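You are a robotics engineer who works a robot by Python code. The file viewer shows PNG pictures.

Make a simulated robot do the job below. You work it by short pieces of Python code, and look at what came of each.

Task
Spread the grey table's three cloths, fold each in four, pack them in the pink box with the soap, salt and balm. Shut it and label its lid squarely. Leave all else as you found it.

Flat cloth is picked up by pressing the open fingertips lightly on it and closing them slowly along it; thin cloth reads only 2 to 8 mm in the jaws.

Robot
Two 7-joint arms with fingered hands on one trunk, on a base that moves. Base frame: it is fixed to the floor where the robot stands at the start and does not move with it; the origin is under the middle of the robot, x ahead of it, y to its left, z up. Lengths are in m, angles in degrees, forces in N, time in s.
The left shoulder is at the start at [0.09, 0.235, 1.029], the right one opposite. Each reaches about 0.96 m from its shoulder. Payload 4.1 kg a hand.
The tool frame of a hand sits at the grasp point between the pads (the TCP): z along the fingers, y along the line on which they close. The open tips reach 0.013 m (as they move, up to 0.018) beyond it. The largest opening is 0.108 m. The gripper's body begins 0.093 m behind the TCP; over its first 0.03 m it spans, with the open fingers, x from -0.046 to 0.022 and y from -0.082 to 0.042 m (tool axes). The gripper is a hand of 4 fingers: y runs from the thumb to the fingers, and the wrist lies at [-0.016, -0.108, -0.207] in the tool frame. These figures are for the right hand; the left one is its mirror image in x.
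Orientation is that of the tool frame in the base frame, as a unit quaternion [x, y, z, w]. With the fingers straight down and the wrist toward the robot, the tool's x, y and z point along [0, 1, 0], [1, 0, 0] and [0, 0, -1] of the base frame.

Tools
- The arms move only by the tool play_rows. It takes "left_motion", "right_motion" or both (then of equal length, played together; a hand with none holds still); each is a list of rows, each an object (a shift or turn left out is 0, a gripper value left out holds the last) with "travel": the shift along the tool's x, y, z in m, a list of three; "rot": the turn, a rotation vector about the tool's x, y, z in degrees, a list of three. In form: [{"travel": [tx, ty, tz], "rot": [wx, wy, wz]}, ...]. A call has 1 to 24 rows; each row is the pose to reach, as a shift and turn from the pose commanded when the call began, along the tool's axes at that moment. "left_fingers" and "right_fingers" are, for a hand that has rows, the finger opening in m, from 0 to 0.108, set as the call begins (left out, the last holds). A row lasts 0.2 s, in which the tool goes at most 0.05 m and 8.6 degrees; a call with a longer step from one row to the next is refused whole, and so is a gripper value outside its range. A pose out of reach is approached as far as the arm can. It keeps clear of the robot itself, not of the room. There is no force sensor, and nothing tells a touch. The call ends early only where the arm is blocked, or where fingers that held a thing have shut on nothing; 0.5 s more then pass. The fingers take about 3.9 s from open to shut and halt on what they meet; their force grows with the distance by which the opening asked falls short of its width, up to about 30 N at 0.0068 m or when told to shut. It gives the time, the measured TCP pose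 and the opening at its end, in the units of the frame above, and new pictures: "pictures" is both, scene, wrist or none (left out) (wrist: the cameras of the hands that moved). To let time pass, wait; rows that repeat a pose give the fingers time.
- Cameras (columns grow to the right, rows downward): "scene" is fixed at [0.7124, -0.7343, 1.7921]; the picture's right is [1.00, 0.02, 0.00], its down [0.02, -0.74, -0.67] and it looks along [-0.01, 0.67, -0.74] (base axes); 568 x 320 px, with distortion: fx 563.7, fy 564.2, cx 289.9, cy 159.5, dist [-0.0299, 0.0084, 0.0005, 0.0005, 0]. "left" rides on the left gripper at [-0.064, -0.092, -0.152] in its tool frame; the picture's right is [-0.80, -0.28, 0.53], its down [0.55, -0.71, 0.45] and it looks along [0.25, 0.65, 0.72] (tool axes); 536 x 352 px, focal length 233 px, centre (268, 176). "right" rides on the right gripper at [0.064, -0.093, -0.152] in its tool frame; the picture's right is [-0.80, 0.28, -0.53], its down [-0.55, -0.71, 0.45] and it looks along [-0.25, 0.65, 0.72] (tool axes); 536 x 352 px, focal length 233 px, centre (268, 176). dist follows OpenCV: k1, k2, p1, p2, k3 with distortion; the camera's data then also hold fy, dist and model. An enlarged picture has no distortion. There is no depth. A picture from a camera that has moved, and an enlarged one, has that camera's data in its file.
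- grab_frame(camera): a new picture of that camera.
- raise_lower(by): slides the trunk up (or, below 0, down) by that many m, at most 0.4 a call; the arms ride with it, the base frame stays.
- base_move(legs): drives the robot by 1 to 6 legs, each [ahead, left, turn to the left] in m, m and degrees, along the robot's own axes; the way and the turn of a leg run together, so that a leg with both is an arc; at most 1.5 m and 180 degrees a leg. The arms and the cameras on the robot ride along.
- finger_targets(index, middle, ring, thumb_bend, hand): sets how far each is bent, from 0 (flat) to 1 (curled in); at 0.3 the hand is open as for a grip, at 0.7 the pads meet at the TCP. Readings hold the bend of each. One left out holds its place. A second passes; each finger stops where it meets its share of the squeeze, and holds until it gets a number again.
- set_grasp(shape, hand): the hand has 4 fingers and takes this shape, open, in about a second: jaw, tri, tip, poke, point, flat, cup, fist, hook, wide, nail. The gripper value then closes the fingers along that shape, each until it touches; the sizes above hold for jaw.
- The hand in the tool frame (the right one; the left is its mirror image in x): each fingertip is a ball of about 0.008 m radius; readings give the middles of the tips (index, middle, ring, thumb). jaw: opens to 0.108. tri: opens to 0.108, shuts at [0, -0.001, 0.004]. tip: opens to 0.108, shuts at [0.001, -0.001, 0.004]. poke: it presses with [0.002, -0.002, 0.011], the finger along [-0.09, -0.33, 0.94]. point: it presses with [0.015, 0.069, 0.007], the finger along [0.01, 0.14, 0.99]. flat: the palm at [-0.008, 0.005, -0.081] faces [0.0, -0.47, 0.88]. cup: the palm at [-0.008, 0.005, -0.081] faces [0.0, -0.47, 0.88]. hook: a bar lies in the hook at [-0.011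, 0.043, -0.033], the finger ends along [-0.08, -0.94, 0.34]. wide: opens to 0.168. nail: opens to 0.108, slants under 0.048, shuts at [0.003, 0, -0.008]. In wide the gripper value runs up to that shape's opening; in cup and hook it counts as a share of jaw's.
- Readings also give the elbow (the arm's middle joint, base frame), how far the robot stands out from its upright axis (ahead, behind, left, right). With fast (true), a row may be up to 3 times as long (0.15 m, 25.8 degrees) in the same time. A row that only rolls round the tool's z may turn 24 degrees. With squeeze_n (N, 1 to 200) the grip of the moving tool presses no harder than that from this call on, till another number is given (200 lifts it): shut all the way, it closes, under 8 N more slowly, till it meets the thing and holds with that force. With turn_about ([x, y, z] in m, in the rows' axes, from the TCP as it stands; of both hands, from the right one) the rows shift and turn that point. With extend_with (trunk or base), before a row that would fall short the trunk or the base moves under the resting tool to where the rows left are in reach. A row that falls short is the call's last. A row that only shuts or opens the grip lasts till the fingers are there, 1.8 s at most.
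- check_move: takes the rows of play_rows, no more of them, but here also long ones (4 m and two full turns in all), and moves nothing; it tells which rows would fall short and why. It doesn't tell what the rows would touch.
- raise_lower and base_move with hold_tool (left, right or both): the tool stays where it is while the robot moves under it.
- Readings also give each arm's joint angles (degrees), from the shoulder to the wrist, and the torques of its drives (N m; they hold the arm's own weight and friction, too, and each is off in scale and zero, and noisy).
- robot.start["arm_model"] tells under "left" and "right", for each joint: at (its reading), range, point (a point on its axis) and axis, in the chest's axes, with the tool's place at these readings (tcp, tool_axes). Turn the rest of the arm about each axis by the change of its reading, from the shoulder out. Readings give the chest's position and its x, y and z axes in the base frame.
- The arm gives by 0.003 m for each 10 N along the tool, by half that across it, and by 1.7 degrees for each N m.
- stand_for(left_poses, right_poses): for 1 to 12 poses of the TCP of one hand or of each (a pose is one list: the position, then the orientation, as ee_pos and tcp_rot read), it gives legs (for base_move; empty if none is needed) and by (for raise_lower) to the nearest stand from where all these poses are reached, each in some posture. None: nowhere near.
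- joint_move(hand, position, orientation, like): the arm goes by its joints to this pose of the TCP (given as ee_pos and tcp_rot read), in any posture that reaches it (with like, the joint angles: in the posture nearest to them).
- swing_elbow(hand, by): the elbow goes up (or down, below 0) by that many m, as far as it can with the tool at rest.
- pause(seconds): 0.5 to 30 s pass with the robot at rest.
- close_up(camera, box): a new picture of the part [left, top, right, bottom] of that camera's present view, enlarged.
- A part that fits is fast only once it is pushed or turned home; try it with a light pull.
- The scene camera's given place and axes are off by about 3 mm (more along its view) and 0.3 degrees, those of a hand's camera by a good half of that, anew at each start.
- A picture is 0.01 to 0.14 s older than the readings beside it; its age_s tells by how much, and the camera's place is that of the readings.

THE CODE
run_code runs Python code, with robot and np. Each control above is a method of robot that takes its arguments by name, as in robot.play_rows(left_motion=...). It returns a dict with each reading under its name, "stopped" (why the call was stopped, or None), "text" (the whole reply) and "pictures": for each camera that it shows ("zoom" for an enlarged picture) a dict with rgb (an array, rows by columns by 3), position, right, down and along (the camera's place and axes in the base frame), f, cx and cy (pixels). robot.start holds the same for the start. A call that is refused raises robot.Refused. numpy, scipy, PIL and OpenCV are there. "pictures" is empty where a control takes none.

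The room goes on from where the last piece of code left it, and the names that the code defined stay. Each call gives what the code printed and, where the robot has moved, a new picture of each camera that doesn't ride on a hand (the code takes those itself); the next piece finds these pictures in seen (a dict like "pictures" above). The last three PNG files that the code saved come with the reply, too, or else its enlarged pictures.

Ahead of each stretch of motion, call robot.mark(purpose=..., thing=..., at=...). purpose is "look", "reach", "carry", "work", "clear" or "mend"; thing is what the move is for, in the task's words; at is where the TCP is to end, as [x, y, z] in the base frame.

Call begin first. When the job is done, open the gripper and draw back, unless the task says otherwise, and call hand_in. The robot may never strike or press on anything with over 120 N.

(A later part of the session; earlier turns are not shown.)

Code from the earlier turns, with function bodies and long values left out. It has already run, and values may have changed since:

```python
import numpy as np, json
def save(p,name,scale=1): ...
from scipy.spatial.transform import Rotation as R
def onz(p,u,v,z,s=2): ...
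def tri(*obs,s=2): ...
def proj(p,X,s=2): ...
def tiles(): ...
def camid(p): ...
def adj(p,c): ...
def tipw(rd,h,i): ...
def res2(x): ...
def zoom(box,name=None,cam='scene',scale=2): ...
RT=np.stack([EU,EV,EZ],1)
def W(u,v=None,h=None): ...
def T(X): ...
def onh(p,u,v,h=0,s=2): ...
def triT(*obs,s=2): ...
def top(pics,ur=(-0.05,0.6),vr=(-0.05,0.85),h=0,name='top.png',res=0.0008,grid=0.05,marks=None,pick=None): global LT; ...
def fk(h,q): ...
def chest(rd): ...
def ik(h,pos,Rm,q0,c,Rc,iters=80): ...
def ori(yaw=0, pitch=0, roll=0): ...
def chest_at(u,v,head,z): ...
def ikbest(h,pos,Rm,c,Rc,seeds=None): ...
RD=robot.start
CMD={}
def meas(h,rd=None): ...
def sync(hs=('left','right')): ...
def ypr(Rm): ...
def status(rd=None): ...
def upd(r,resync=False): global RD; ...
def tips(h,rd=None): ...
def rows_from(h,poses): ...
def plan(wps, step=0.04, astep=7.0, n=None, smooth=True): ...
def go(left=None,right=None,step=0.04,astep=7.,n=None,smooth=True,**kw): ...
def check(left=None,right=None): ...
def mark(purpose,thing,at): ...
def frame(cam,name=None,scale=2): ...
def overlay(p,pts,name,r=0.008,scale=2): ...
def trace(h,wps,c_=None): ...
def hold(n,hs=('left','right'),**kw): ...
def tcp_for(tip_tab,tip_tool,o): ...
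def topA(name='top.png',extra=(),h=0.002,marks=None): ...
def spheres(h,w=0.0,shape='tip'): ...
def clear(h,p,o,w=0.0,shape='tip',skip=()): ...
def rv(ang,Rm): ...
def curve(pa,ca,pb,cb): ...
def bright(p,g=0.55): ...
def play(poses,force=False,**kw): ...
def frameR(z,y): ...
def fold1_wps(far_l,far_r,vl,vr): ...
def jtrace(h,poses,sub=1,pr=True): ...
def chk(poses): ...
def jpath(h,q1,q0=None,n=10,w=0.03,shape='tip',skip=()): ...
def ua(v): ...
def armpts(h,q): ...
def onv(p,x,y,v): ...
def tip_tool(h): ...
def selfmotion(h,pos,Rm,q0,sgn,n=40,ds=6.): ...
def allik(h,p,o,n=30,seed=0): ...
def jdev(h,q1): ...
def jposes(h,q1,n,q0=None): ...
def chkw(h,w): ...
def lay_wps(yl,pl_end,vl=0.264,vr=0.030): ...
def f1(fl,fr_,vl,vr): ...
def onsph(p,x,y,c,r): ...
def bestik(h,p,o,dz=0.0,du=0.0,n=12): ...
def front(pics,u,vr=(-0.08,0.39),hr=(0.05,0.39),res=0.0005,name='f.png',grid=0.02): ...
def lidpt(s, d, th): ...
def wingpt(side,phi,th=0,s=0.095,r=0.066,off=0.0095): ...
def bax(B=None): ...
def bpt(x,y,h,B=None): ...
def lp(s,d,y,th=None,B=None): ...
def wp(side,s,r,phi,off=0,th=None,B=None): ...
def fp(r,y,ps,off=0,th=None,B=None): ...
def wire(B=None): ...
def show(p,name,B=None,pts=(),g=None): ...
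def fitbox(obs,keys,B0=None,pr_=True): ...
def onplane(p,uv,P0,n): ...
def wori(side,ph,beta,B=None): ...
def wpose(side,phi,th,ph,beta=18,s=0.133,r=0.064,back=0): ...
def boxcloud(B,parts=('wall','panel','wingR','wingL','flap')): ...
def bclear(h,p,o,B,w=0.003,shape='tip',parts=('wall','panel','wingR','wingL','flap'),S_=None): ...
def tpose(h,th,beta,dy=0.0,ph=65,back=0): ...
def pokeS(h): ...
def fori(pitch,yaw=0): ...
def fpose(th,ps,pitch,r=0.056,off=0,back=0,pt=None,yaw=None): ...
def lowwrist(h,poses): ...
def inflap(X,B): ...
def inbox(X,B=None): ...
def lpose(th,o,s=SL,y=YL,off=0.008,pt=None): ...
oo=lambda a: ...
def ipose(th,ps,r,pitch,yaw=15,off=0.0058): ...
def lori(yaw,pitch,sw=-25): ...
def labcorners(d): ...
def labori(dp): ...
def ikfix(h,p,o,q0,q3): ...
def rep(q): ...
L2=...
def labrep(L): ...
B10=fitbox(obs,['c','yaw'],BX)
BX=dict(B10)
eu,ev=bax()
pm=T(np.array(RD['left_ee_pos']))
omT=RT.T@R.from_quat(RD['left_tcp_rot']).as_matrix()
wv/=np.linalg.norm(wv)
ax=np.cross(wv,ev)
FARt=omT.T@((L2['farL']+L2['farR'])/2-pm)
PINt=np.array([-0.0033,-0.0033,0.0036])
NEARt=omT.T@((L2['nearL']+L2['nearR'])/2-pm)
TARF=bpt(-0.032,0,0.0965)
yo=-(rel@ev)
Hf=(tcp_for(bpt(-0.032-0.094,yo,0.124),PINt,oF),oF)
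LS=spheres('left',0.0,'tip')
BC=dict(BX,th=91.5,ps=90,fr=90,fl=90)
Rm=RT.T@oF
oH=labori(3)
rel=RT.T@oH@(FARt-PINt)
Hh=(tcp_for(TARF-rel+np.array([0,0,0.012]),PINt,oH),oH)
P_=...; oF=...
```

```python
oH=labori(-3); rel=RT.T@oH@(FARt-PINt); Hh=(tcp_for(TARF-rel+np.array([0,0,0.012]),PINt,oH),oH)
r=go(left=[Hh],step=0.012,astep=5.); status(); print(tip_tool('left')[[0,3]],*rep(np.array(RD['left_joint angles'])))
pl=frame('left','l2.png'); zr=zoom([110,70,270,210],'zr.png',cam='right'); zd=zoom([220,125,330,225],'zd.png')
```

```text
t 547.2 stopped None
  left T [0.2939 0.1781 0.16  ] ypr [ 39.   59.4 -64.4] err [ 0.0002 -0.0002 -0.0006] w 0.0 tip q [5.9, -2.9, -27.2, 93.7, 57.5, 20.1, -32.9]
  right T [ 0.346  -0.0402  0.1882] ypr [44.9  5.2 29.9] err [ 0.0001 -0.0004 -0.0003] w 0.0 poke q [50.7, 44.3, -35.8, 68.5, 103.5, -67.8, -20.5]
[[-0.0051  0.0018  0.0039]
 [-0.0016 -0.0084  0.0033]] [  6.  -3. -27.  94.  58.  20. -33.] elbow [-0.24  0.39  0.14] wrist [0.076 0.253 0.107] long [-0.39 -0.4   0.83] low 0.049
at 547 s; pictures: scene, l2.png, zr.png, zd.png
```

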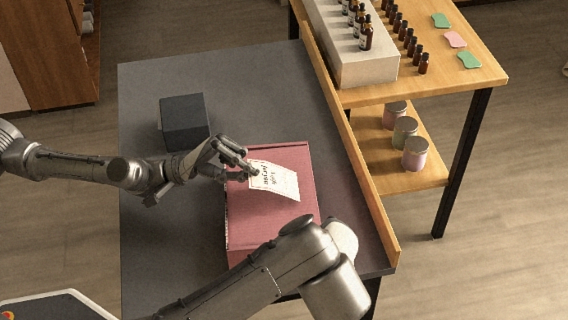

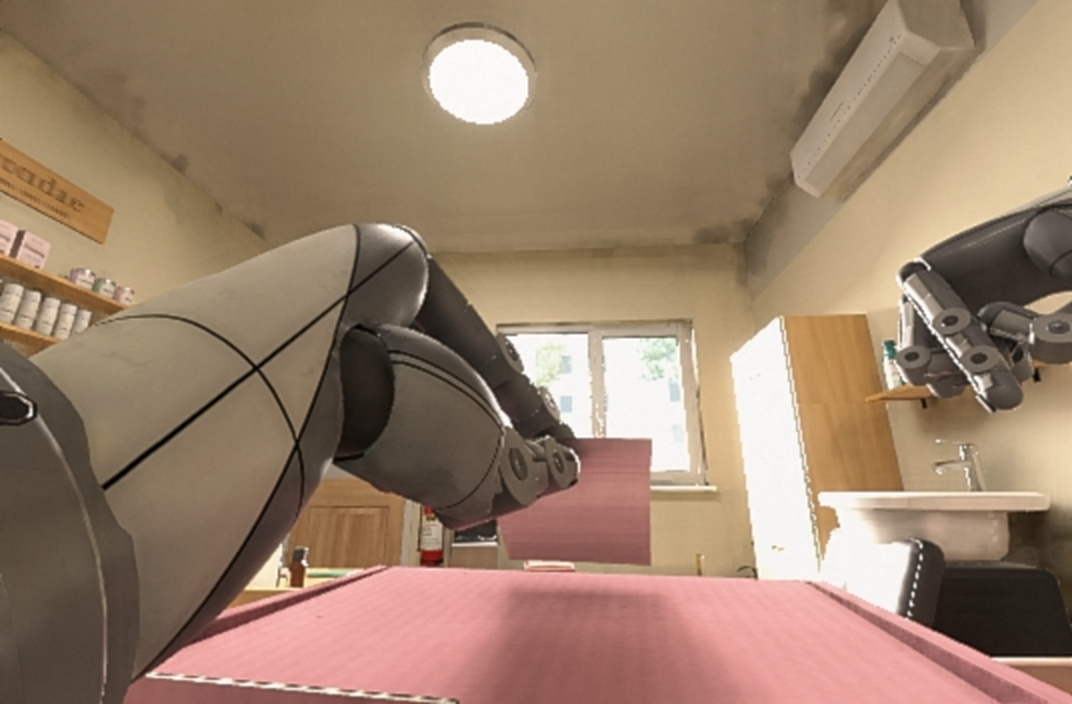

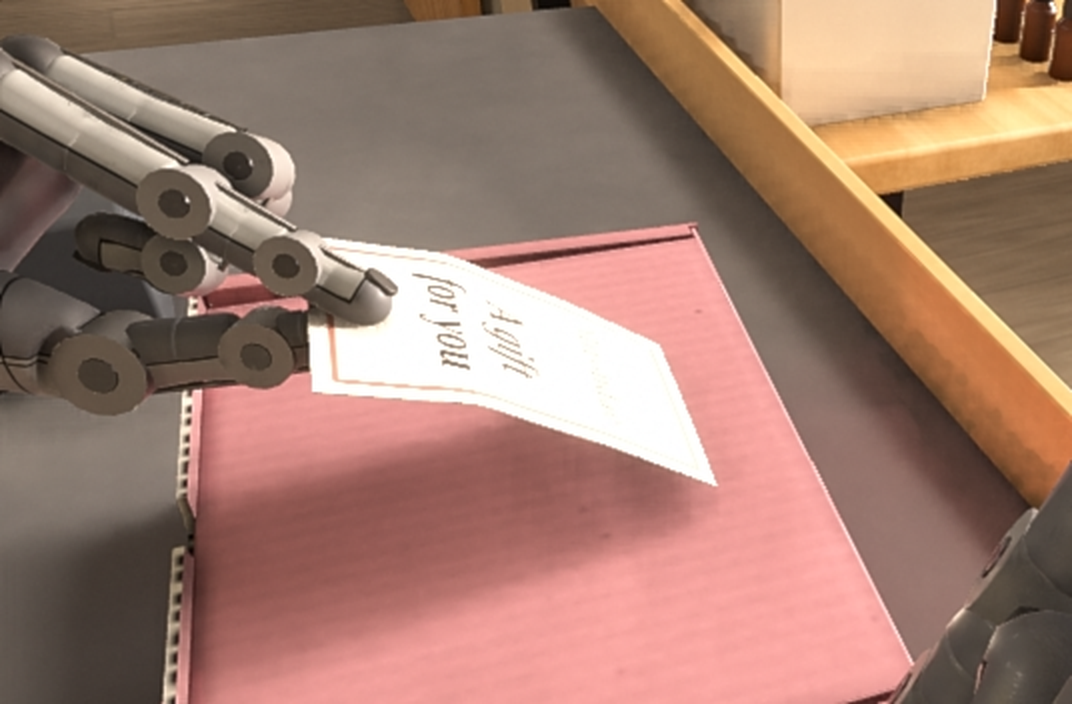

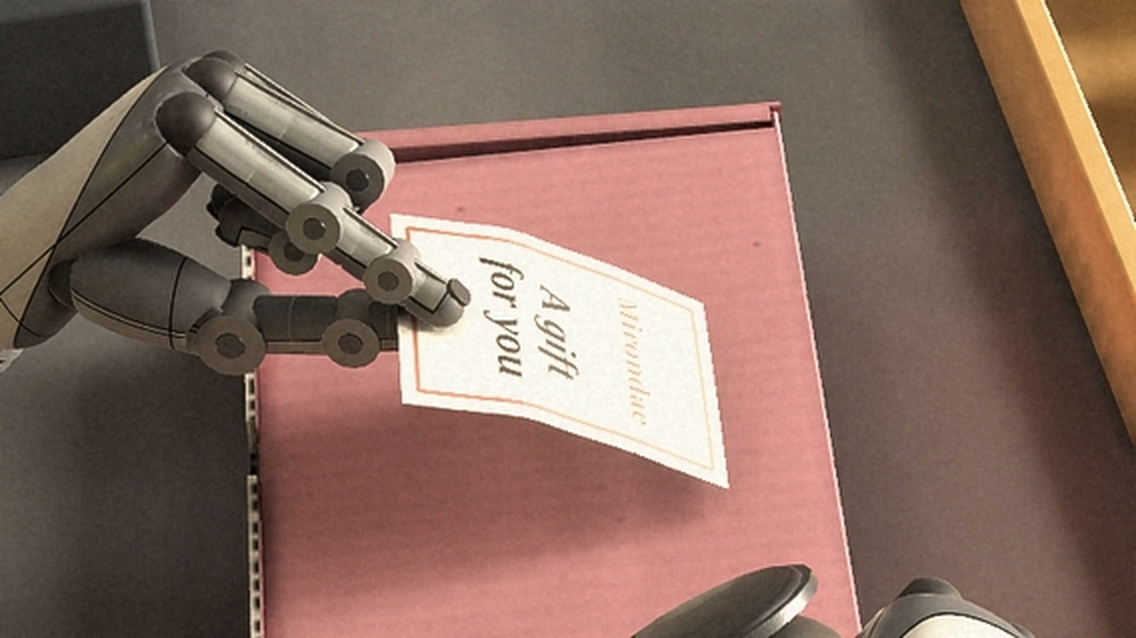

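```python
L3=labcorners({'nearR':[(zd,402,403),(pl,651,439),(zr,313,392)],'farR':[(zd,728,489),(pl,650,564),(zr,717,486)],'farL':[(zd,702,303),(pl,509,559),(zr,660,343)]})
labrep(L3)
print('nearL(scene only)',inbox(onh(zd,390,214,L3['nearR'][2])))
# box back edge as seen by the scene zoom, for comparison
a=onh(zd,779,104,0.096); b=onh(zd,860,637,0.096); e=a-b; print('back edge yaw',np.degrees(np.arctan2(-e[0],e[1])))
a=onh(zd,702,303,L3['farR'][2]); b=onh(zd,728,489,L3['farR'][2]); e=a-b; print('label far edge yaw if level',np.degrees(np.arctan2(-e[0],e[1])))
```

```text
nearR [0.2782 0.1378 0.16  ] [0.0004, 0.002, 0.0017]
farR [0.376  0.1265 0.1053] [0.0003, 0.0024, 0.0021]
farL [0.3848 0.2027 0.1057] [0.0004, 0.002, 0.0016]
farL edge yaw vs box 0.2 roll 0.3 0.0767
nearR [-0.1322 -0.0391  0.16  ]
farR [-0.0337 -0.0388  0.1053]
farL [-0.034   0.0379  0.1057]
nearL(scene only) [-0.1322  0.0372  0.16  ]
back edge yaw -7.232184751389472
label far edge yaw if level -6.616698627931082
at 547 s; pictures: none, as the robot has not moved
```

```python
pinNow=T(CMD['left'][0]+CMD['left'][1]@PINt); print(inbox(pinNow)); y0=inbox(pinNow)[1]
o1=labori(0); oF=labori(8)
Ll=[(tcp_for(bpt(-0.120,y0,0.146),PINt,o1),o1),(tcp_for(bpt(-0.124,y0,0.134),PINt,labori(4)),labori(4)),(tcp_for(bpt(-0.1265,y0,0.125),PINt,oF),oF)]
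PKR=np.array([0.001,0.004,0.004])
oRp=ori(45,8,25)
def rpose(u,y,h,o=None): o=oRp if o is None else o; return (tcp_for(bpt(u,y,h),PKR,o),o)
Rl=[rpose(-0.05,-0.13,0.175),rpose(-0.045,-0.05,0.145),rpose(-0.046,-0.003,0.122)]
print(tip_tool('right')[0],bclear('left',*Ll[-1],BC,S_=LS,parts=('wall','panel')))
P_=plan({'left':Ll+[Ll[-1]]*2,'right':Rl+[rpose(-0.046,0,0.108),rpose(-0.046,0,0.099)]},[0.03,0.03,0.02,0.01,0.005],5.); print(len(P_['left']),chk(P_))
P_=plan({'left':Ll,'right':Rl},[0.03,0.025,0.018],4.); c_=chk(P_); print(len(P_['left']),c_)
mark('carry','label',Ll[-1][0])
r=play(P_); status(); print(tip_tool('left')[[0,3]],*rep(np.array(RD['left_joint angles'])))
pl=frame('left','l2.png'); pr=frame('right','r2.png'); zd=zoom([220,125,330,225],'zd.png')
```

```text
[-0.1203 -0.0024  0.1585]
[ 0.0029 -0.001   0.0029] [(0.008, 'wall', 6), (0.013, 'panel', 6)]
12 every row is in reach
9 every row is in reach
t 550.9 stopped None
  left T [0.2873 0.1789 0.1273] ypr [ 28.2  51.2 -51.7] err [-0.0007 -0.0001 -0.    ] w 0.0 tip q [12.9, 12.8, -38.0, 99.5, 107.7, 32.0, -65.4]
  right T [0.3664 0.1578 0.1251] ypr [45.1  7.9 25.3] err [-0.0003 -0.0007  0.0005] w 0.0 poke q [53.2, 26.3, -44.8, 66.8, 86.6, -51.5, -10.8]
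[[-0.0051  0.0018  0.0039]
 [-0.0016 -0.0084  0.0033]] [ 13.  13. -38. 100. 108.  32. -65.] elbow [-0.19  0.48  0.15] wrist [0.063 0.256 0.118] long [-0.14  0.12  0.98] low 0.070
at 551 s; pictures: scene, l2.png, r2.png, zd.png
```

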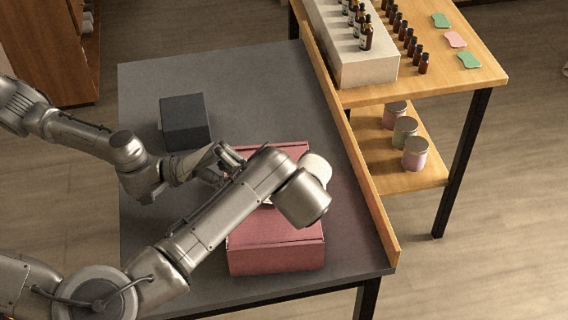

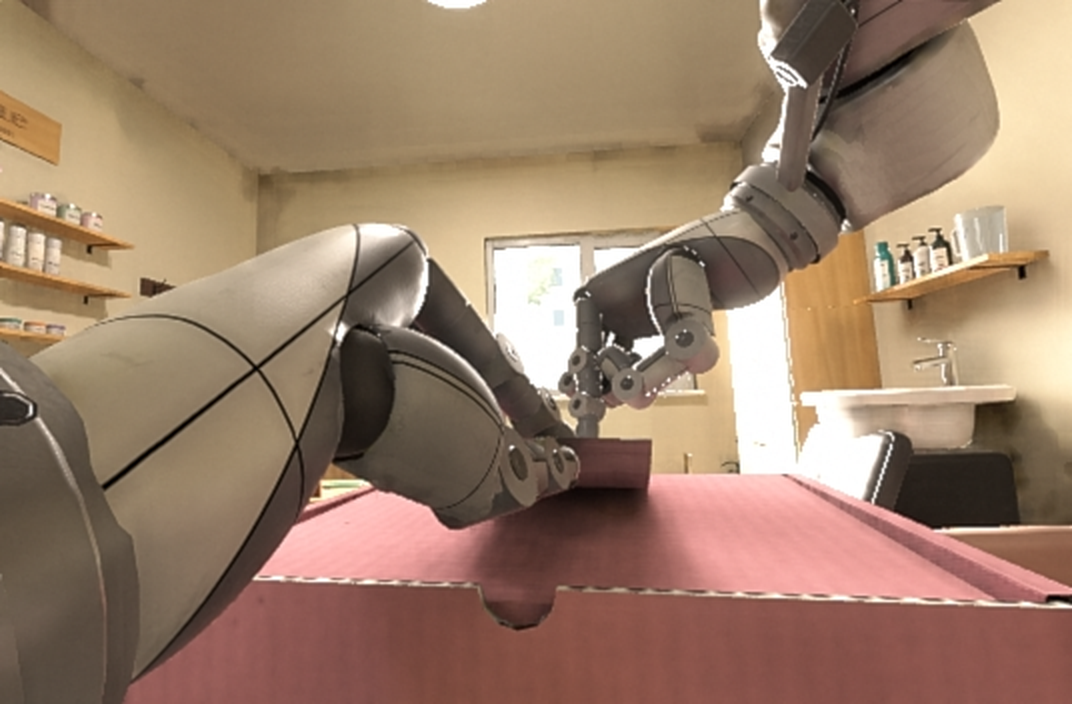

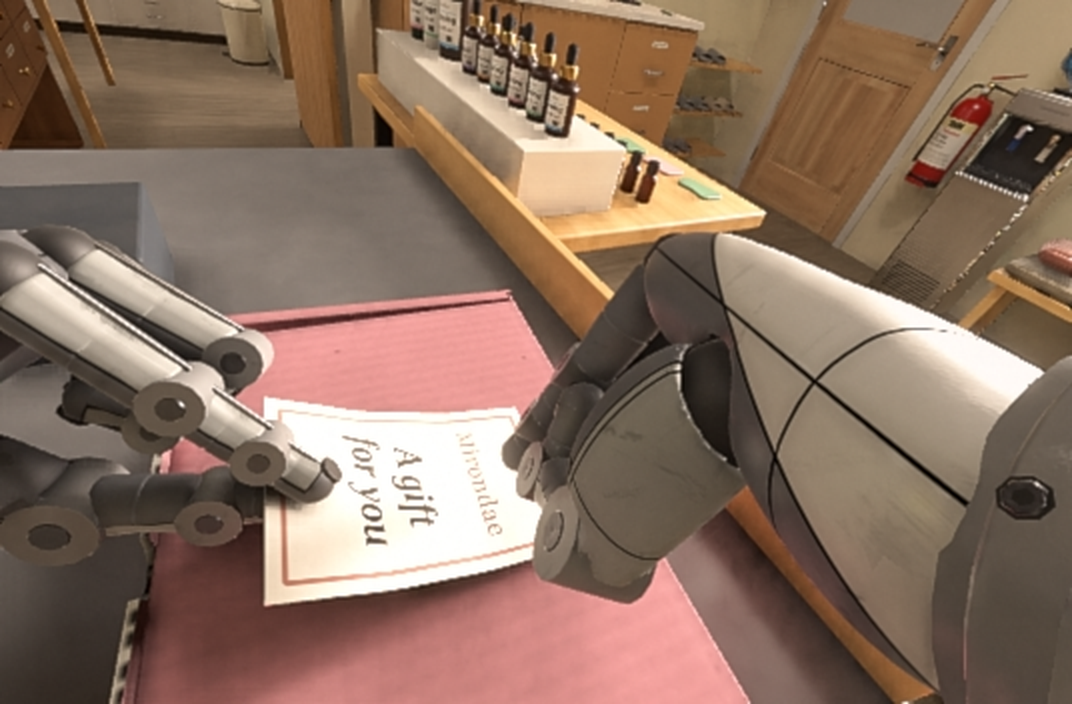

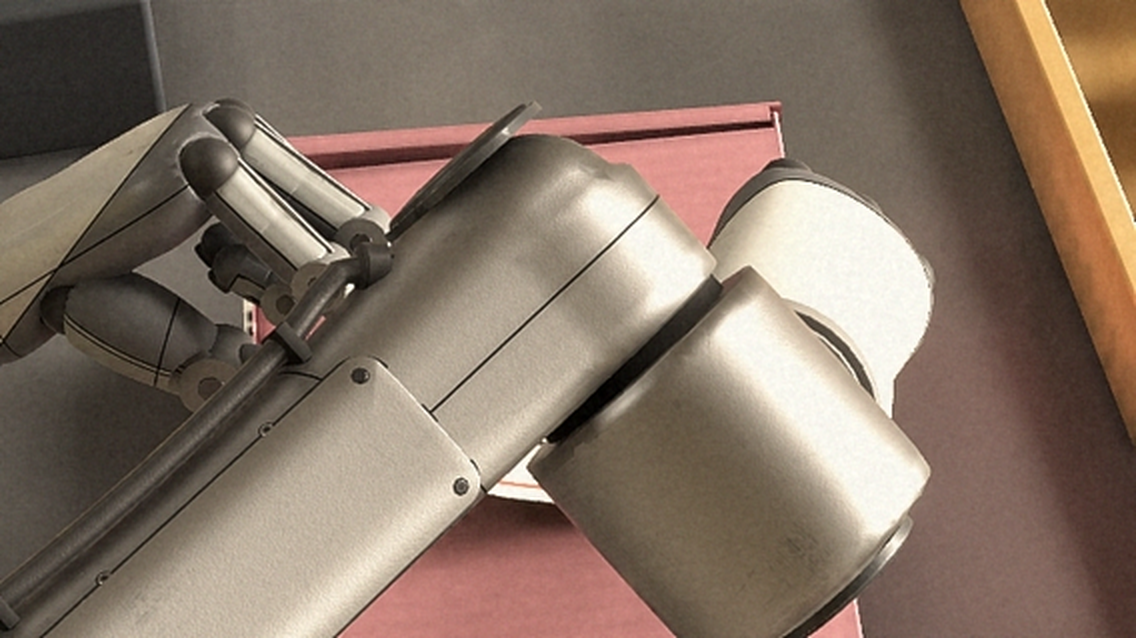

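```python
print('farL',inbox(onh(pr,516,408,0.0965)),'BL',inbox(onh(pr,511,290,0.096)))
X,r_=triT((pr,265,604),(pl,651,439)); print('nearR',inbox(X),r_, 'nearL',inbox(onh(pr,264,398,X[2])))
print('right edge',inbox(onh(pr,532,558,0.0965)),inbox(onh(pr,480,572,0.098)))
print(inbox(tips('right')[0]))
```

```text
farL [-0.032   0.0328  0.0965] BL [0.002  0.1318 0.096 ]
nearR [-0.1386 -0.0395  0.1302] [0.0017, 0.0017] nearL [-0.1385  0.0346  0.1302]
right edge [-0.0531 -0.0407  0.0965] [-0.0743 -0.0399  0.098 ]
[-0.0505 -0.0071  0.1236]
at 551 s; pictures: none, as the robot has not moved
```

```python
PKR=np.array([0.0029,-0.001,0.0029])
mark('work','label',bpt(-0.045,-0.002,0.1))
r=go(right=[rpose(-0.045,-0.002,0.108),rpose(-0.045,-0.002,0.0995)],step=[0.009,0.004]); status(); print(inbox(tips('right')[0]),tip_tool('right')[0])
Lo=[(Ll[-1][0]-0.03*eu+np.array([0,0,0.003]),oF),(Ll[-1][0]-0.06*eu+0.02*ev+np.array([0,0,0.02]),labori(12))]
print(chk(plan({'left':Lo},0.012)),bclear('left',*Lo[0],BC,S_=LS,parts=('wall','panel')))
pr=frame('right','r2.png'); pl=frame('left','l2.png')
```

```text
t 552.2 stopped None
  left T [0.2876 0.1789 0.1272] ypr [ 28.3  51.2 -51.8] err [-0.0004 -0.0001 -0.0001] w 0.0 tip q [13.0, 12.7, -38.0, 99.3, 107.5, 32.0, -65.2]
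  right T [0.372  0.1618 0.1047] ypr [45.1  8.1 25.3] err [-0.0004 -0.0004  0.0037] w 0.0 poke q [53.5, 23.6, -44.3, 61.1, 87.8, -51.0, -15.4]
[-0.0455 -0.0026  0.1036] [ 0.0031 -0.0011  0.0025]
every row is in reach [(0.018, 'wall', 5), (0.021, 'panel', 4)]
at 552 s; pictures: scene, r2.png, l2.png
```

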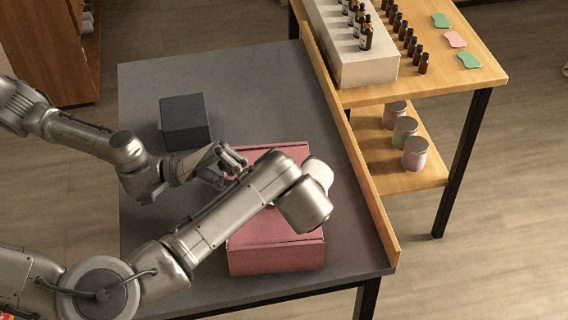

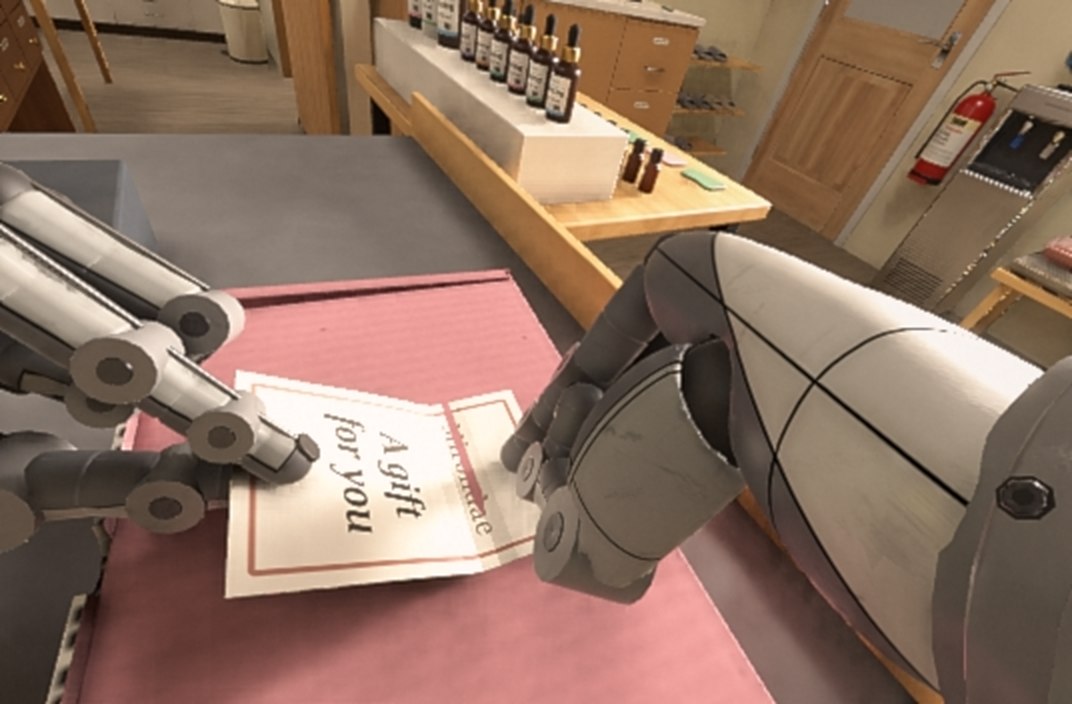

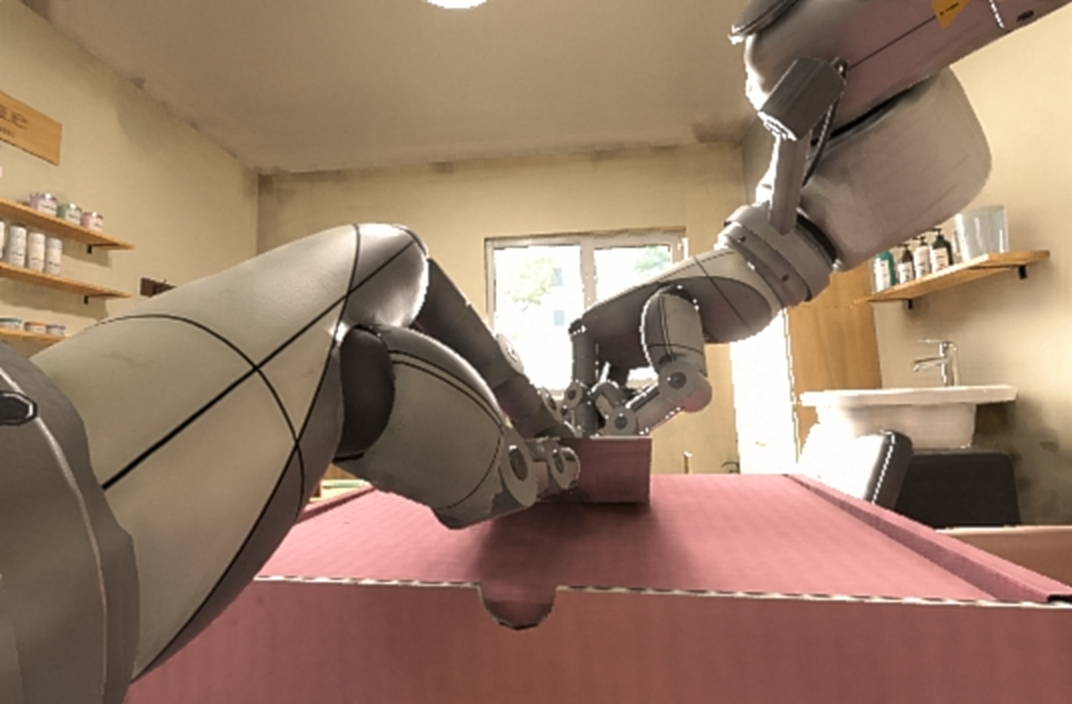

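```python
mark('clear','label',Lo[-1][0])
r=hold(1,('left',),lf=0.014); print(tip_tool('left')[[0,3]])
r=go(left=Lo,step=[0.012,0.02]); status()
pr=frame('right','r2.png'); pl=frame('left','l2.png')
```

```text
[[-0.0017  0.0151  0.0051]
 [ 0.0005 -0.0234  0.0029]]
t 556.3 stopped None
  left T [0.2301 0.2058 0.1474] ypr [ 25.8  48.  -48.2] err [-0.0006 -0.0002  0.0001] w 0.0164 tip q [8.2, 20.5, -39.3, 113.9, 123.5, 37.4, -78.7]
  right T [0.3726 0.1617 0.1048] ypr [45.1  8.2 25.3] err [ 0.0002 -0.0004  0.0038] w 0.0 poke q [53.6, 23.5, -44.2, 60.9, 87.9, -50.9, -15.7]
at 556 s; pictures: scene, r2.png, l2.png
```

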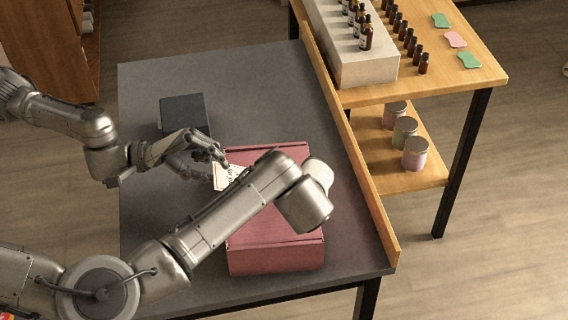

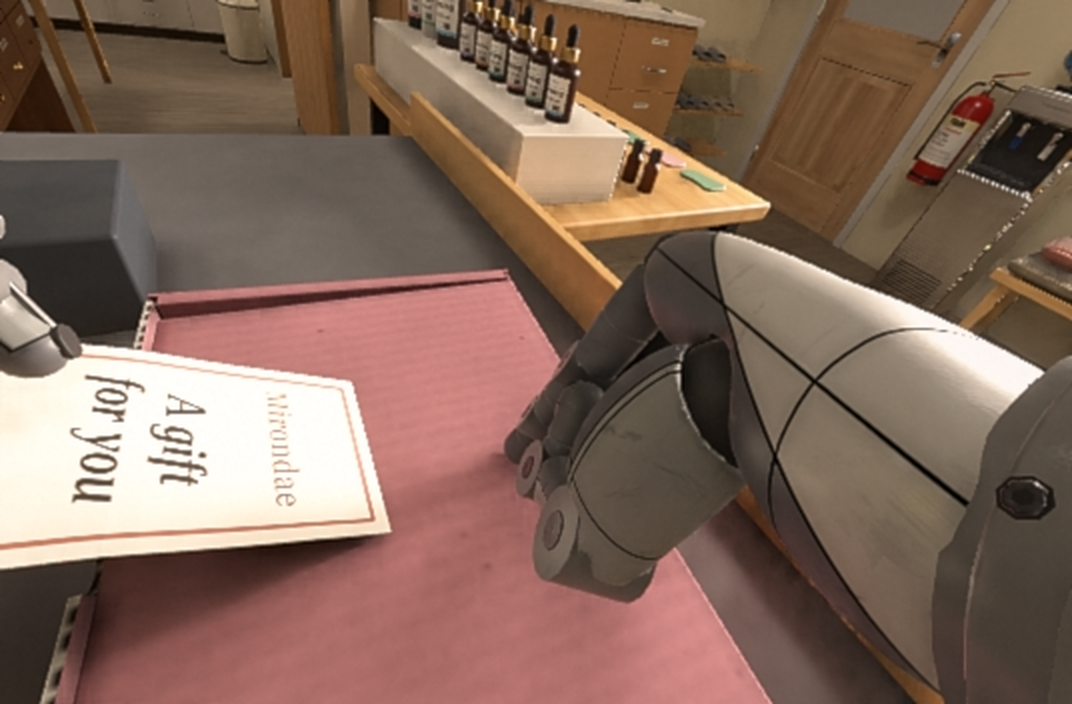

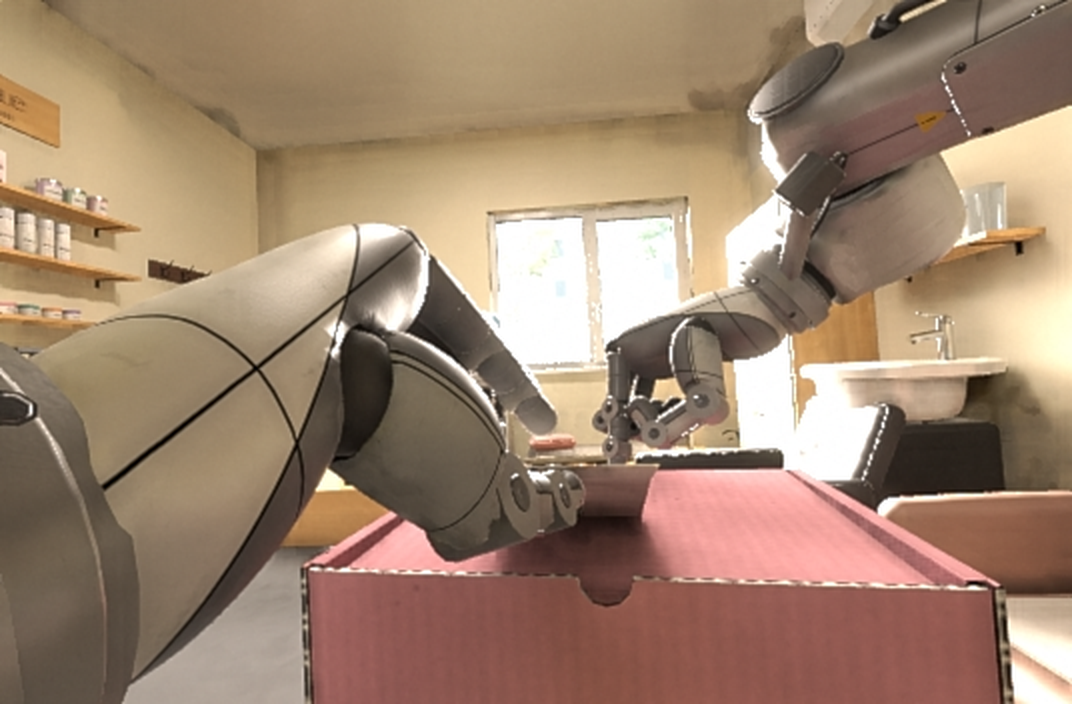

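```python
zl=zoom([235,195,345,285],None,cam='left'); save(bright(zl,0.7),'zl.png',2); zd=zoom([185,135,275,215],'zd.png'); zr=zoom([0,140,220,310],'zr.png',cam='right')
print(inbox(tips('left')[3]),inbox(tips('left')[0]))
print('farL',inbox(onh(pr,352,381,0.0955)),'farR',inbox(onh(pr,391,532,0.0955)))
```

```text
[-0.197   0.0159  0.1308] [-0.1755  0.0248  0.1572]
farL [-0.1011  0.0552  0.0955] farR [-0.0973 -0.0192  0.0955]
at 556 s; pictures: zl.png, zd.png, zr.png
```

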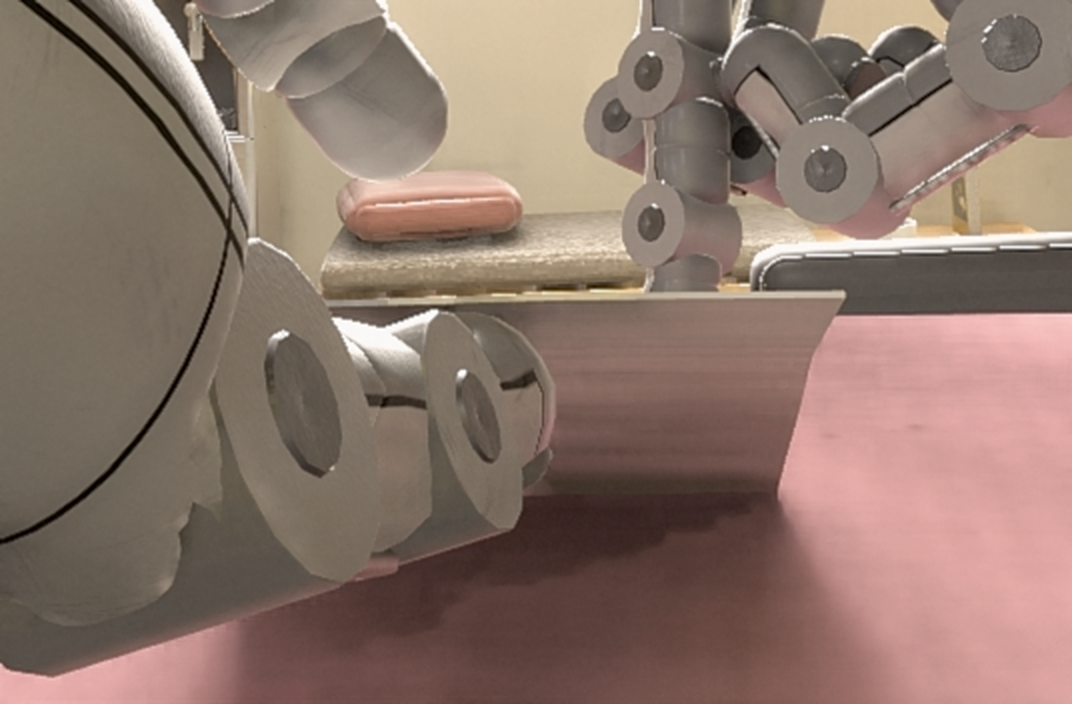

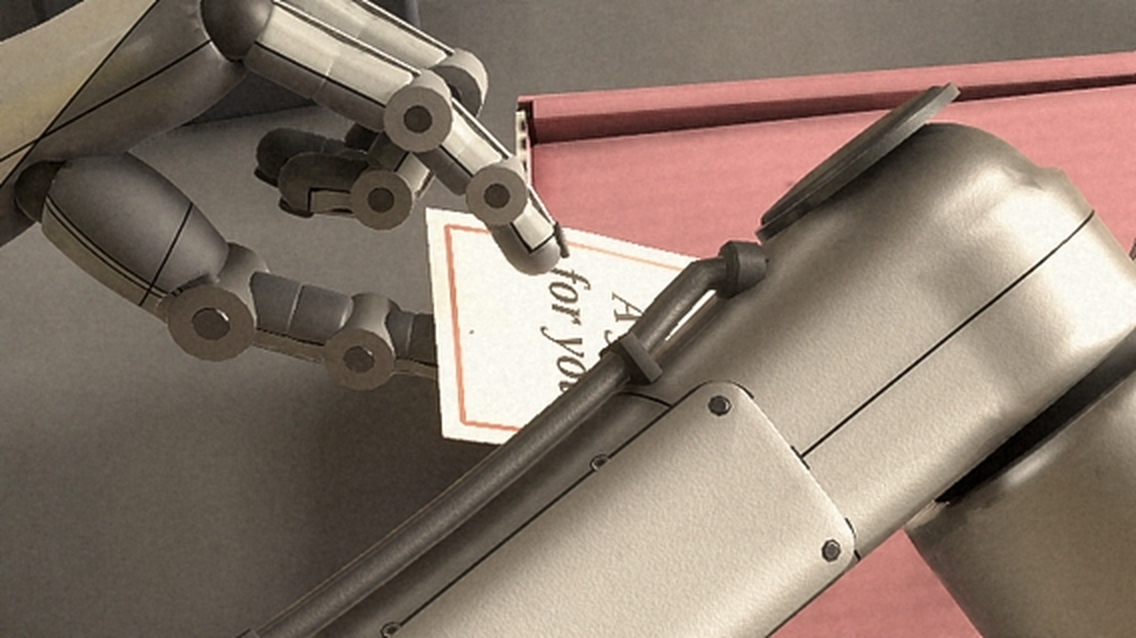

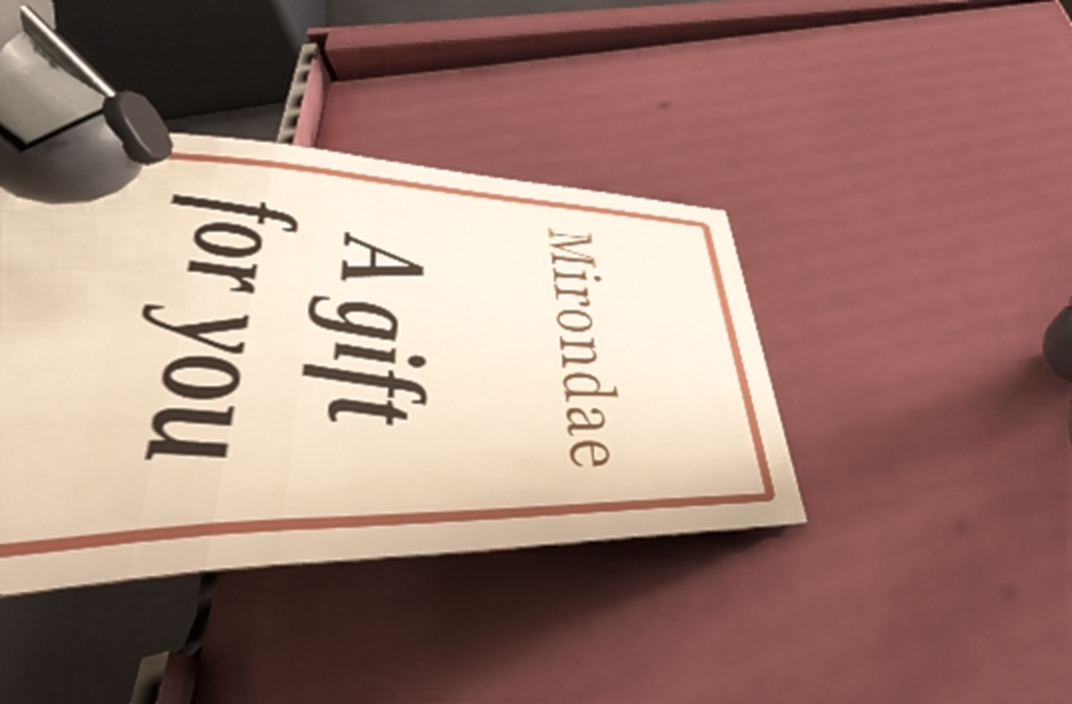

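```python
L4=labcorners({'nearR':[(zd,442,437),(zl,845,292)],'farR':[(zl,777,492),(zr,806,522)],'j1R':[(zl,815,352),(zr,170,577)]})
for k in L4: print(k,inbox(L4[k]))
def onsphere(p,uv,C,rad):
    c=T(p['position']); d=onh(p,uv[0],uv[1],0.0)-c; d/=np.linalg.norm(d); b=(c-C)@d; disc=b*b-((c-C)@(c-C)-rad**2); return [c+(-b+s*np.sqrt(max(disc,0)))*d for s in (-1,1)]
print('nearL',[inbox(x) for x in onsphere(zd,(427,208),L4['nearR'],0.0763)])
print('farL',[inbox(x) for x in onsphere(zr,(725,211),L4['farR'],0.0763)])
# near edge seen from left camera: second point on it
nl=onsphere(zd,(427,208),L4['nearR'],0.0763)
for x in nl: print(proj(zl,W(L4['nearR']*0.45+x*0.55),2))
```

```text
nearR [0.2132 0.1639 0.142 ] [0.0007, 0.0007]
farR [0.3154 0.1567 0.0919] [0.0014, 0.0014]
j1R [0.2456 0.161  0.1286] [0.0015, 0.0015]
nearR [-0.1998 -0.021   0.142 ]
farR [-0.0975 -0.016   0.0919]
j1R [-0.1673 -0.02    0.1286]
nearL [array([-0.1951, -0.0158,  0.218 ]), array([-0.2035,  0.0552,  0.1407])]
farL [array([-0.1045, -0.0155,  0.1679]), array([-0.1018,  0.0602,  0.0896])]
[ 791.5632 -160.3421]
[393.4106 313.5503]
at 556 s; pictures: none, as the robot has not moved
```

```python
pm=T(np.array(RD['left_ee_pos'])); omT=RT.T@R.from_quat(RD['left_tcp_rot']).as_matrix()
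wv=eu*(-0.0040)+ev*0.0762+np.array([0,0,-0.0012]); wv/=np.linalg.norm(wv)
ax=np.cross(wv,ev); Rc=R.from_rotvec(ax/np.linalg.norm(ax)*np.arccos(wv@ev)).as_matrix()
dn=L4['j1R']-L4['nearR']; dn-=wv*(dn@wv); dn/=np.linalg.norm(dn); G0_=np.degrees(-np.arcsin(dn[2])); print('slope',G0_)
J1t=omT.T@(L4['nearR']+0.038*dn+0.038*wv-pm); THt=tip_tool('left')[3]
def jpose(g,u,h,y=0.0): o=labori(g-G0_); return (tcp_for(bpt(u,y,h),J1t,o),o)
Lr=[jpose(23,-0.15,0.143,0.012),jpose(25,-0.101,0.139),jpose(33,-0.104,0.121),jpose(42,-0.107,0.107),jpose(50,-0.108,0.098)]
tt=tip_tool('left'); LS2=spheres('left',0.0,'tip'); LS2[0]=(*tt[0],0.007); LS2[1]=(-0.003,0.021,-0.015,0.0095); LS2[2]=(-0.006,0.035,-0.04,0.011); LS2[4]=(*tt[3],0.007); LS2[5]=(0.001,-0.028,-0.016,0.0095); LS2[6]=(0.003,-0.042,-0.044,0.012)
for w_ in Lr: print(w_[0].round(3),ypr(w_[1]).round(0),bclear('left',*w_,BC,S_=LS2,parts=('wall','panel')),'idx',inbox(w_[0]+RT.T@w_[1]@tt[0]),'thumb',inbox(w_[0]+RT.T@w_[1]@tt[3]))
Ru=[rpose(-0.042,-0.005,0.125),rpose(-0.035,-0.04,0.145),rpose(-0.035,-0.05,0.15),rpose(-0.035,-0.05,0.15),rpose(-0.035,-0.05,0.15)]
P_=plan({'left':Lr,'right':Ru},0.015,5.); print(len(P_['left']),chk(P_))
P_=plan({'left':Lr+[Lr[-1]]*3+[(Lr[-1][0]-0.04*eu,Lr[-1][1])],'right':Ru+[rpose(-0.045,-0.002,0.11),rpose(-0.045,-0.002,0.1),rpose(-0.082,-0.002,0.099),rpose(-0.082,-0.002,0.099)]},0.02,6.); print(len(P_['left']),chk(P_))
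```

```text
slope 22.46001321823565
[0.246 0.198 0.164] [ 22.  48. -47.] [(0.043, 'wall', 4), (0.048, 'panel', 4)] idx [-0.1582  0.0182  0.1734] thumb [-0.1803  0.0109  0.1471]
[0.294 0.18  0.16 ] [ 21.  46. -45.] [(0.041, 'wall', 6), (0.044, 'panel', 4)] idx [-0.1082  0.0062  0.1697] thumb [-0.1312 -0.0011  0.1442]
[0.295 0.18  0.145] [ 17.  39. -41.] [(0.03, 'panel', 4), (0.034, 'wall', 6)] idx [-0.1068  0.0062  0.1524] thumb [-0.1332 -0.0011  0.1303]
[0.295 0.18  0.133] [ 15.  31. -36.] [(0.02, 'panel', 4), (0.031, 'wall', 6)] idx [-0.1049  0.0062  0.1385] thumb [-0.1343 -0.0011  0.1208]
[0.298 0.18  0.126] [ 13.  23. -33.] [(0.015, 'panel', 4), (0.033, 'wall', 6)] idx [-0.1015  0.0062  0.1289] thumb [-0.1332 -0.0011  0.1155]
11 left hand would fall short: row 11 (row 11: joint 5 at its end (1 is at the shoulder); short by 0.003 m and 6.0 degrees; another posture of the arm re
16 left hand would fall short: row 8, 9, 10, 11, 12, 13, 14, 15, 16 (row 8: joint 5 at its end (1 is at the shoulder); short by 0.005 m and 5.0 degrees;
at 556 s; pictures: scene
```

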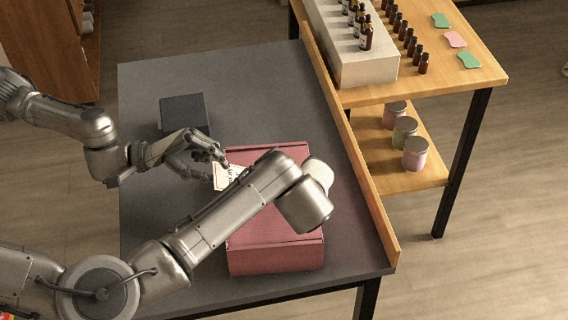

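```python
cc,Rcc=chest(RD); q0=np.array(RD['left_joint angles']); print(*rep(q0))
for nm,ps in (('g33',Lr[2]),('g42',Lr[3]),('g50',Lr[4])):
    q=q0.copy()
    for q3 in (-30,-40,-55,-70,-85):
        q,e=ikfix('left',*ps,q,q3); print(nm,'%.4f'%e,*rep(q)[:3])
```

```text
[  8.  20. -39. 114. 124.  37. -79.] elbow [-0.22  0.54  0.15] wrist [0.006 0.282 0.153] long [-0.03  0.33  0.94] low 0.100
g33 0.0000 [  17.   16.  -30.  103.  154.   34. -104.] elbow [-0.16  0.5   0.16]
g33 0.0000 [ 23.  22. -40. 104. 149.  41. -89.] elbow [-0.12  0.54  0.19]
g33 0.0000 [ 34.  30. -55. 105. 146.  52. -72.] elbow [-0.07  0.57  0.24]
g33 0.0000 [ 45.  34. -70. 105. 147.  62. -58.] elbow [-0.02  0.58  0.3 ]
g33 0.0000 [ 57.  35. -85. 104. 150.  70. -46.] elbow [0.03 0.56 0.35]
g42 0.0000 [  20.   17.  -30.  102.  167.   42. -110.] elbow [-0.14  0.51  0.17]
g42 0.0000 [ 27.  24. -40. 103. 163.  47. -95.] elbow [-0.1   0.54  0.2 ]
g42 0.0000 [ 37.  31. -55. 103. 161.  54. -77.] elbow [-0.05  0.57  0.26]
g42 0.0000 [ 49.  35. -70. 104. 161.  61. -62.] elbow [-0.    0.58  0.32]
g42 0.0000 [ 60.  35. -85. 103. 163.  66. -48.] elbow [0.04 0.56 0.38]
g50 0.0000 [  24.   18.  -30.  100.  176.   49. -113.] elbow [-0.12  0.51  0.19]
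g50 0.0000 [ 30.  25. -40. 100. 174.  52. -99.] elbow [-0.08  0.54  0.22]
g50 0.0000 [ 41.  32. -55. 101. 173.  56. -81.] elbow [-0.03  0.57  0.28]
g50 0.0000 [ 52.  35. -70. 101. 174.  59. -65.] elbow [0.01 0.57 0.34]
g50 0.0000 [ 64.  36. -85. 101. 175.  62. -50.] elbow [0.05 0.56 0.4 ]
at 556 s; pictures: none, as the robot has not moved
```

```python
Lr=[jpose(23,-0.15,0.143,0.012),jpose(25,-0.101,0.139),jpose(32,-0.104,0.119),jpose(37,-0.107,0.105),jpose(39.5,-0.108,0.0975)]
Ru=[rpose(-0.042,-0.005,0.125),rpose(-0.035,-0.03,0.14),rpose(-0.038,-0.03,0.138),rpose(-0.041,-0.02,0.132),rpose(-0.044,-0.008,0.125)]
P_=plan({'left':Lr,'right':Ru},[0.02,0.02,0.012,0.008,0.005],5.); print(len(P_['left']),chk(P_))
print(chk(plan({'left':Lr+[(Lr[-1][0]-0.02*eu,Lr[-1][1]),(Lr[-1][0]-0.05*eu+[0,0,0.01],labori(10))],'right':Ru+[rpose(-0.082,-0.002,0.099)]*2},0.02,6.)))
mark('mend','label',Lr[-1][0])
r=play(P_); status(); print(*rep(np.array(RD['left_joint angles'])))
pr=frame('right','r2.png'); pl=frame('left','l2.png')
```

```text
10 every row is in reach
every row is in reach
t 558.9 stopped None
  left T [0.2935 0.1799 0.1235] ypr [ 15.2  33.1 -37.6] err [ 0.0001 -0.0005  0.0002] w 0.0161 tip q [25.8, 24.5, -42.4, 103.2, 157.1, 45.2, -89.8]
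  right T [0.3716 0.1559 0.1278] ypr [45.   8.  25.2] err [-0.0011 -0.0002  0.0013] w 0.0 poke q [54.1, 26.5, -45.4, 65.7, 87.8, -51.3, -11.6]
[ 26.  24. -42. 103. 157.  45. -90.] elbow [-0.11  0.55  0.2 ] wrist [0.084 0.268 0.197] long [0.29 0.46 0.84] low 0.138
at 559 s; pictures: scene, r2.png, l2.png
```

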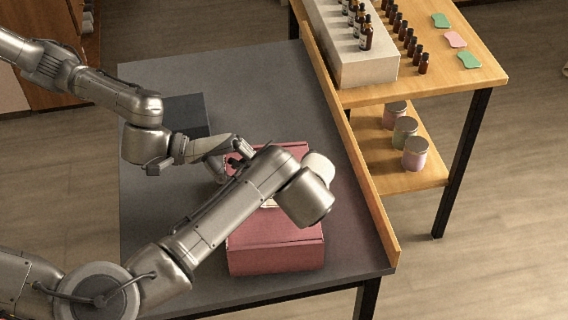

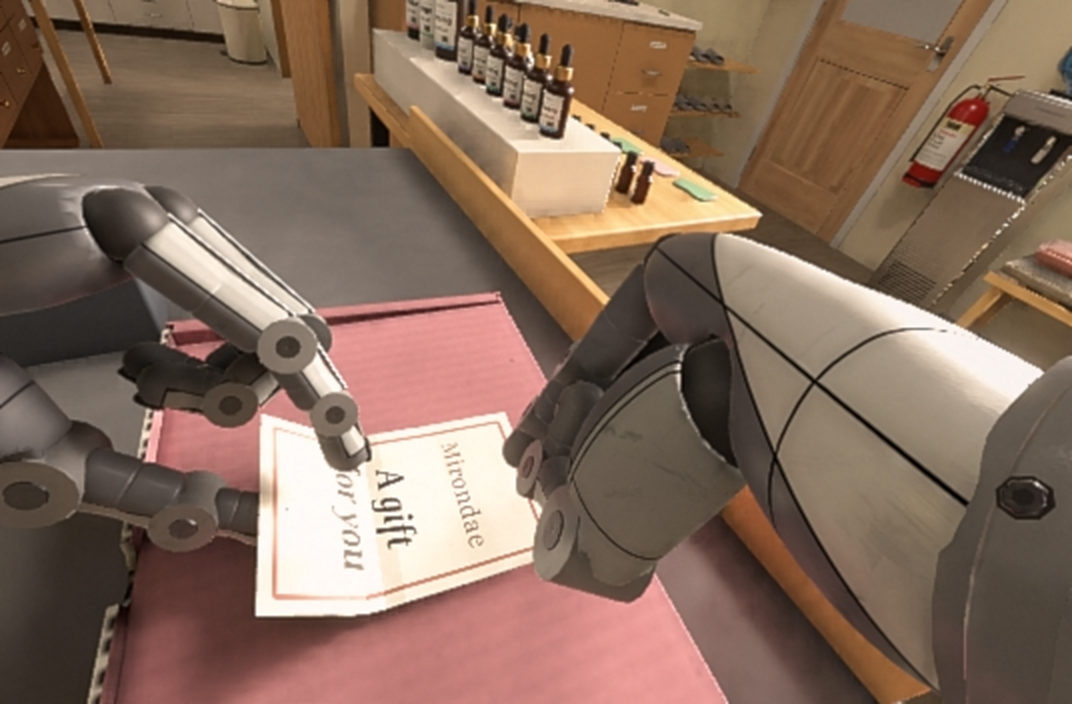

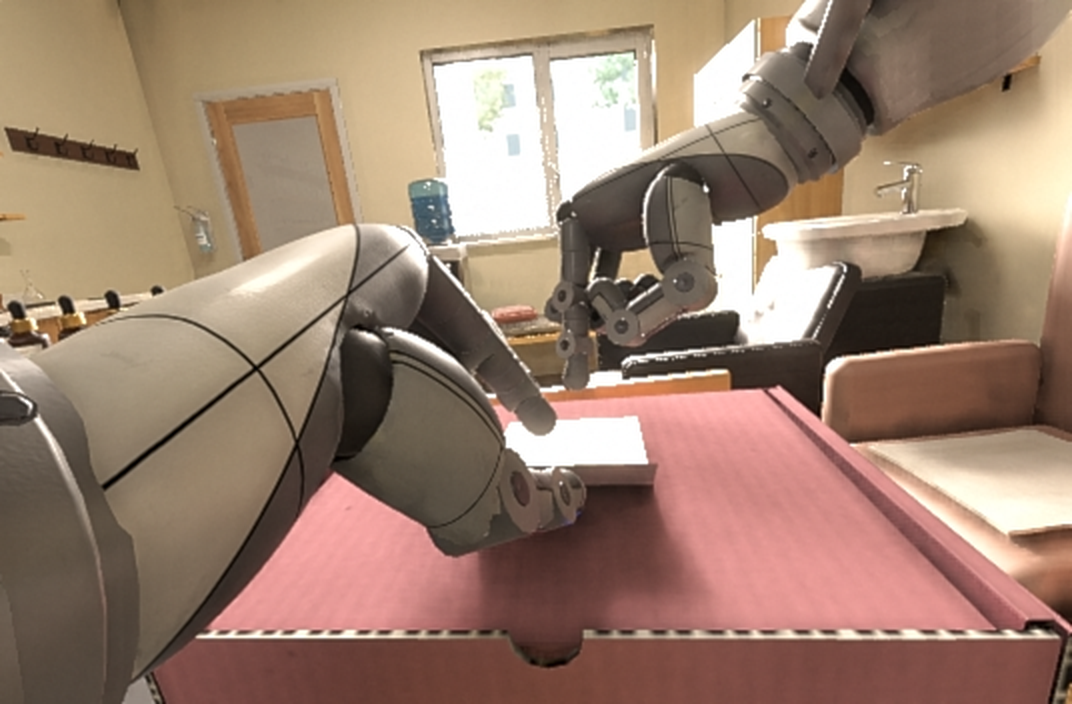

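```python
def lidh(u): return 0.097+u*np.tan(np.radians(1.5))
def onlid(p,x,y):
    h=0.095
    for _ in range(3): X=onh(p,x,y,h); h=lidh(inbox(X)[0])
    return inbox(X)
print('R cam: farL',onlid(pr,505,412),'left edge',onlid(pr,372,435),'right edge',onlid(pr,532,563),onlid(pr,385,609),'BL',inbox(onh(pr,499,292,0.096)),'FL',inbox(onh(pr,166,324,0.096)))
print('L cam: farR',onlid(pl,638,417),'j1R',onlid(pl,654,485),'BR',inbox(onh(pl,779,386,0.096)))
X,r_=triT((pr,255,616),(pl,657,464)); print('nearR',inbox(X),r_)
X,r_=triT((pr,368,615),(pl,654,485)); print('j1R',inbox(X),r_)
zr=zoom([120,190,290,320],'zr.png',cam='right')
```

```text
R cam: farL [-0.0314  0.0319  0.0962] left edge [-0.0957  0.0351  0.0945] right edge [-0.047  -0.0432  0.0958] [-0.1027 -0.0411  0.0943] BL [0.0004 0.1318 0.096 ] FL [-0.1828  0.1298  0.096 ]
L cam: farR [-0.0318 -0.0398  0.0962] j1R [-0.1034 -0.0394  0.0943] BR [ 0.0072 -0.1325  0.096 ]
nearR [-0.1369 -0.0389  0.1218] [0.0019, 0.0019]
j1R [-0.1079 -0.0403  0.0963] [0.0015, 0.0015]
at 559 s; pictures: zr.png
```

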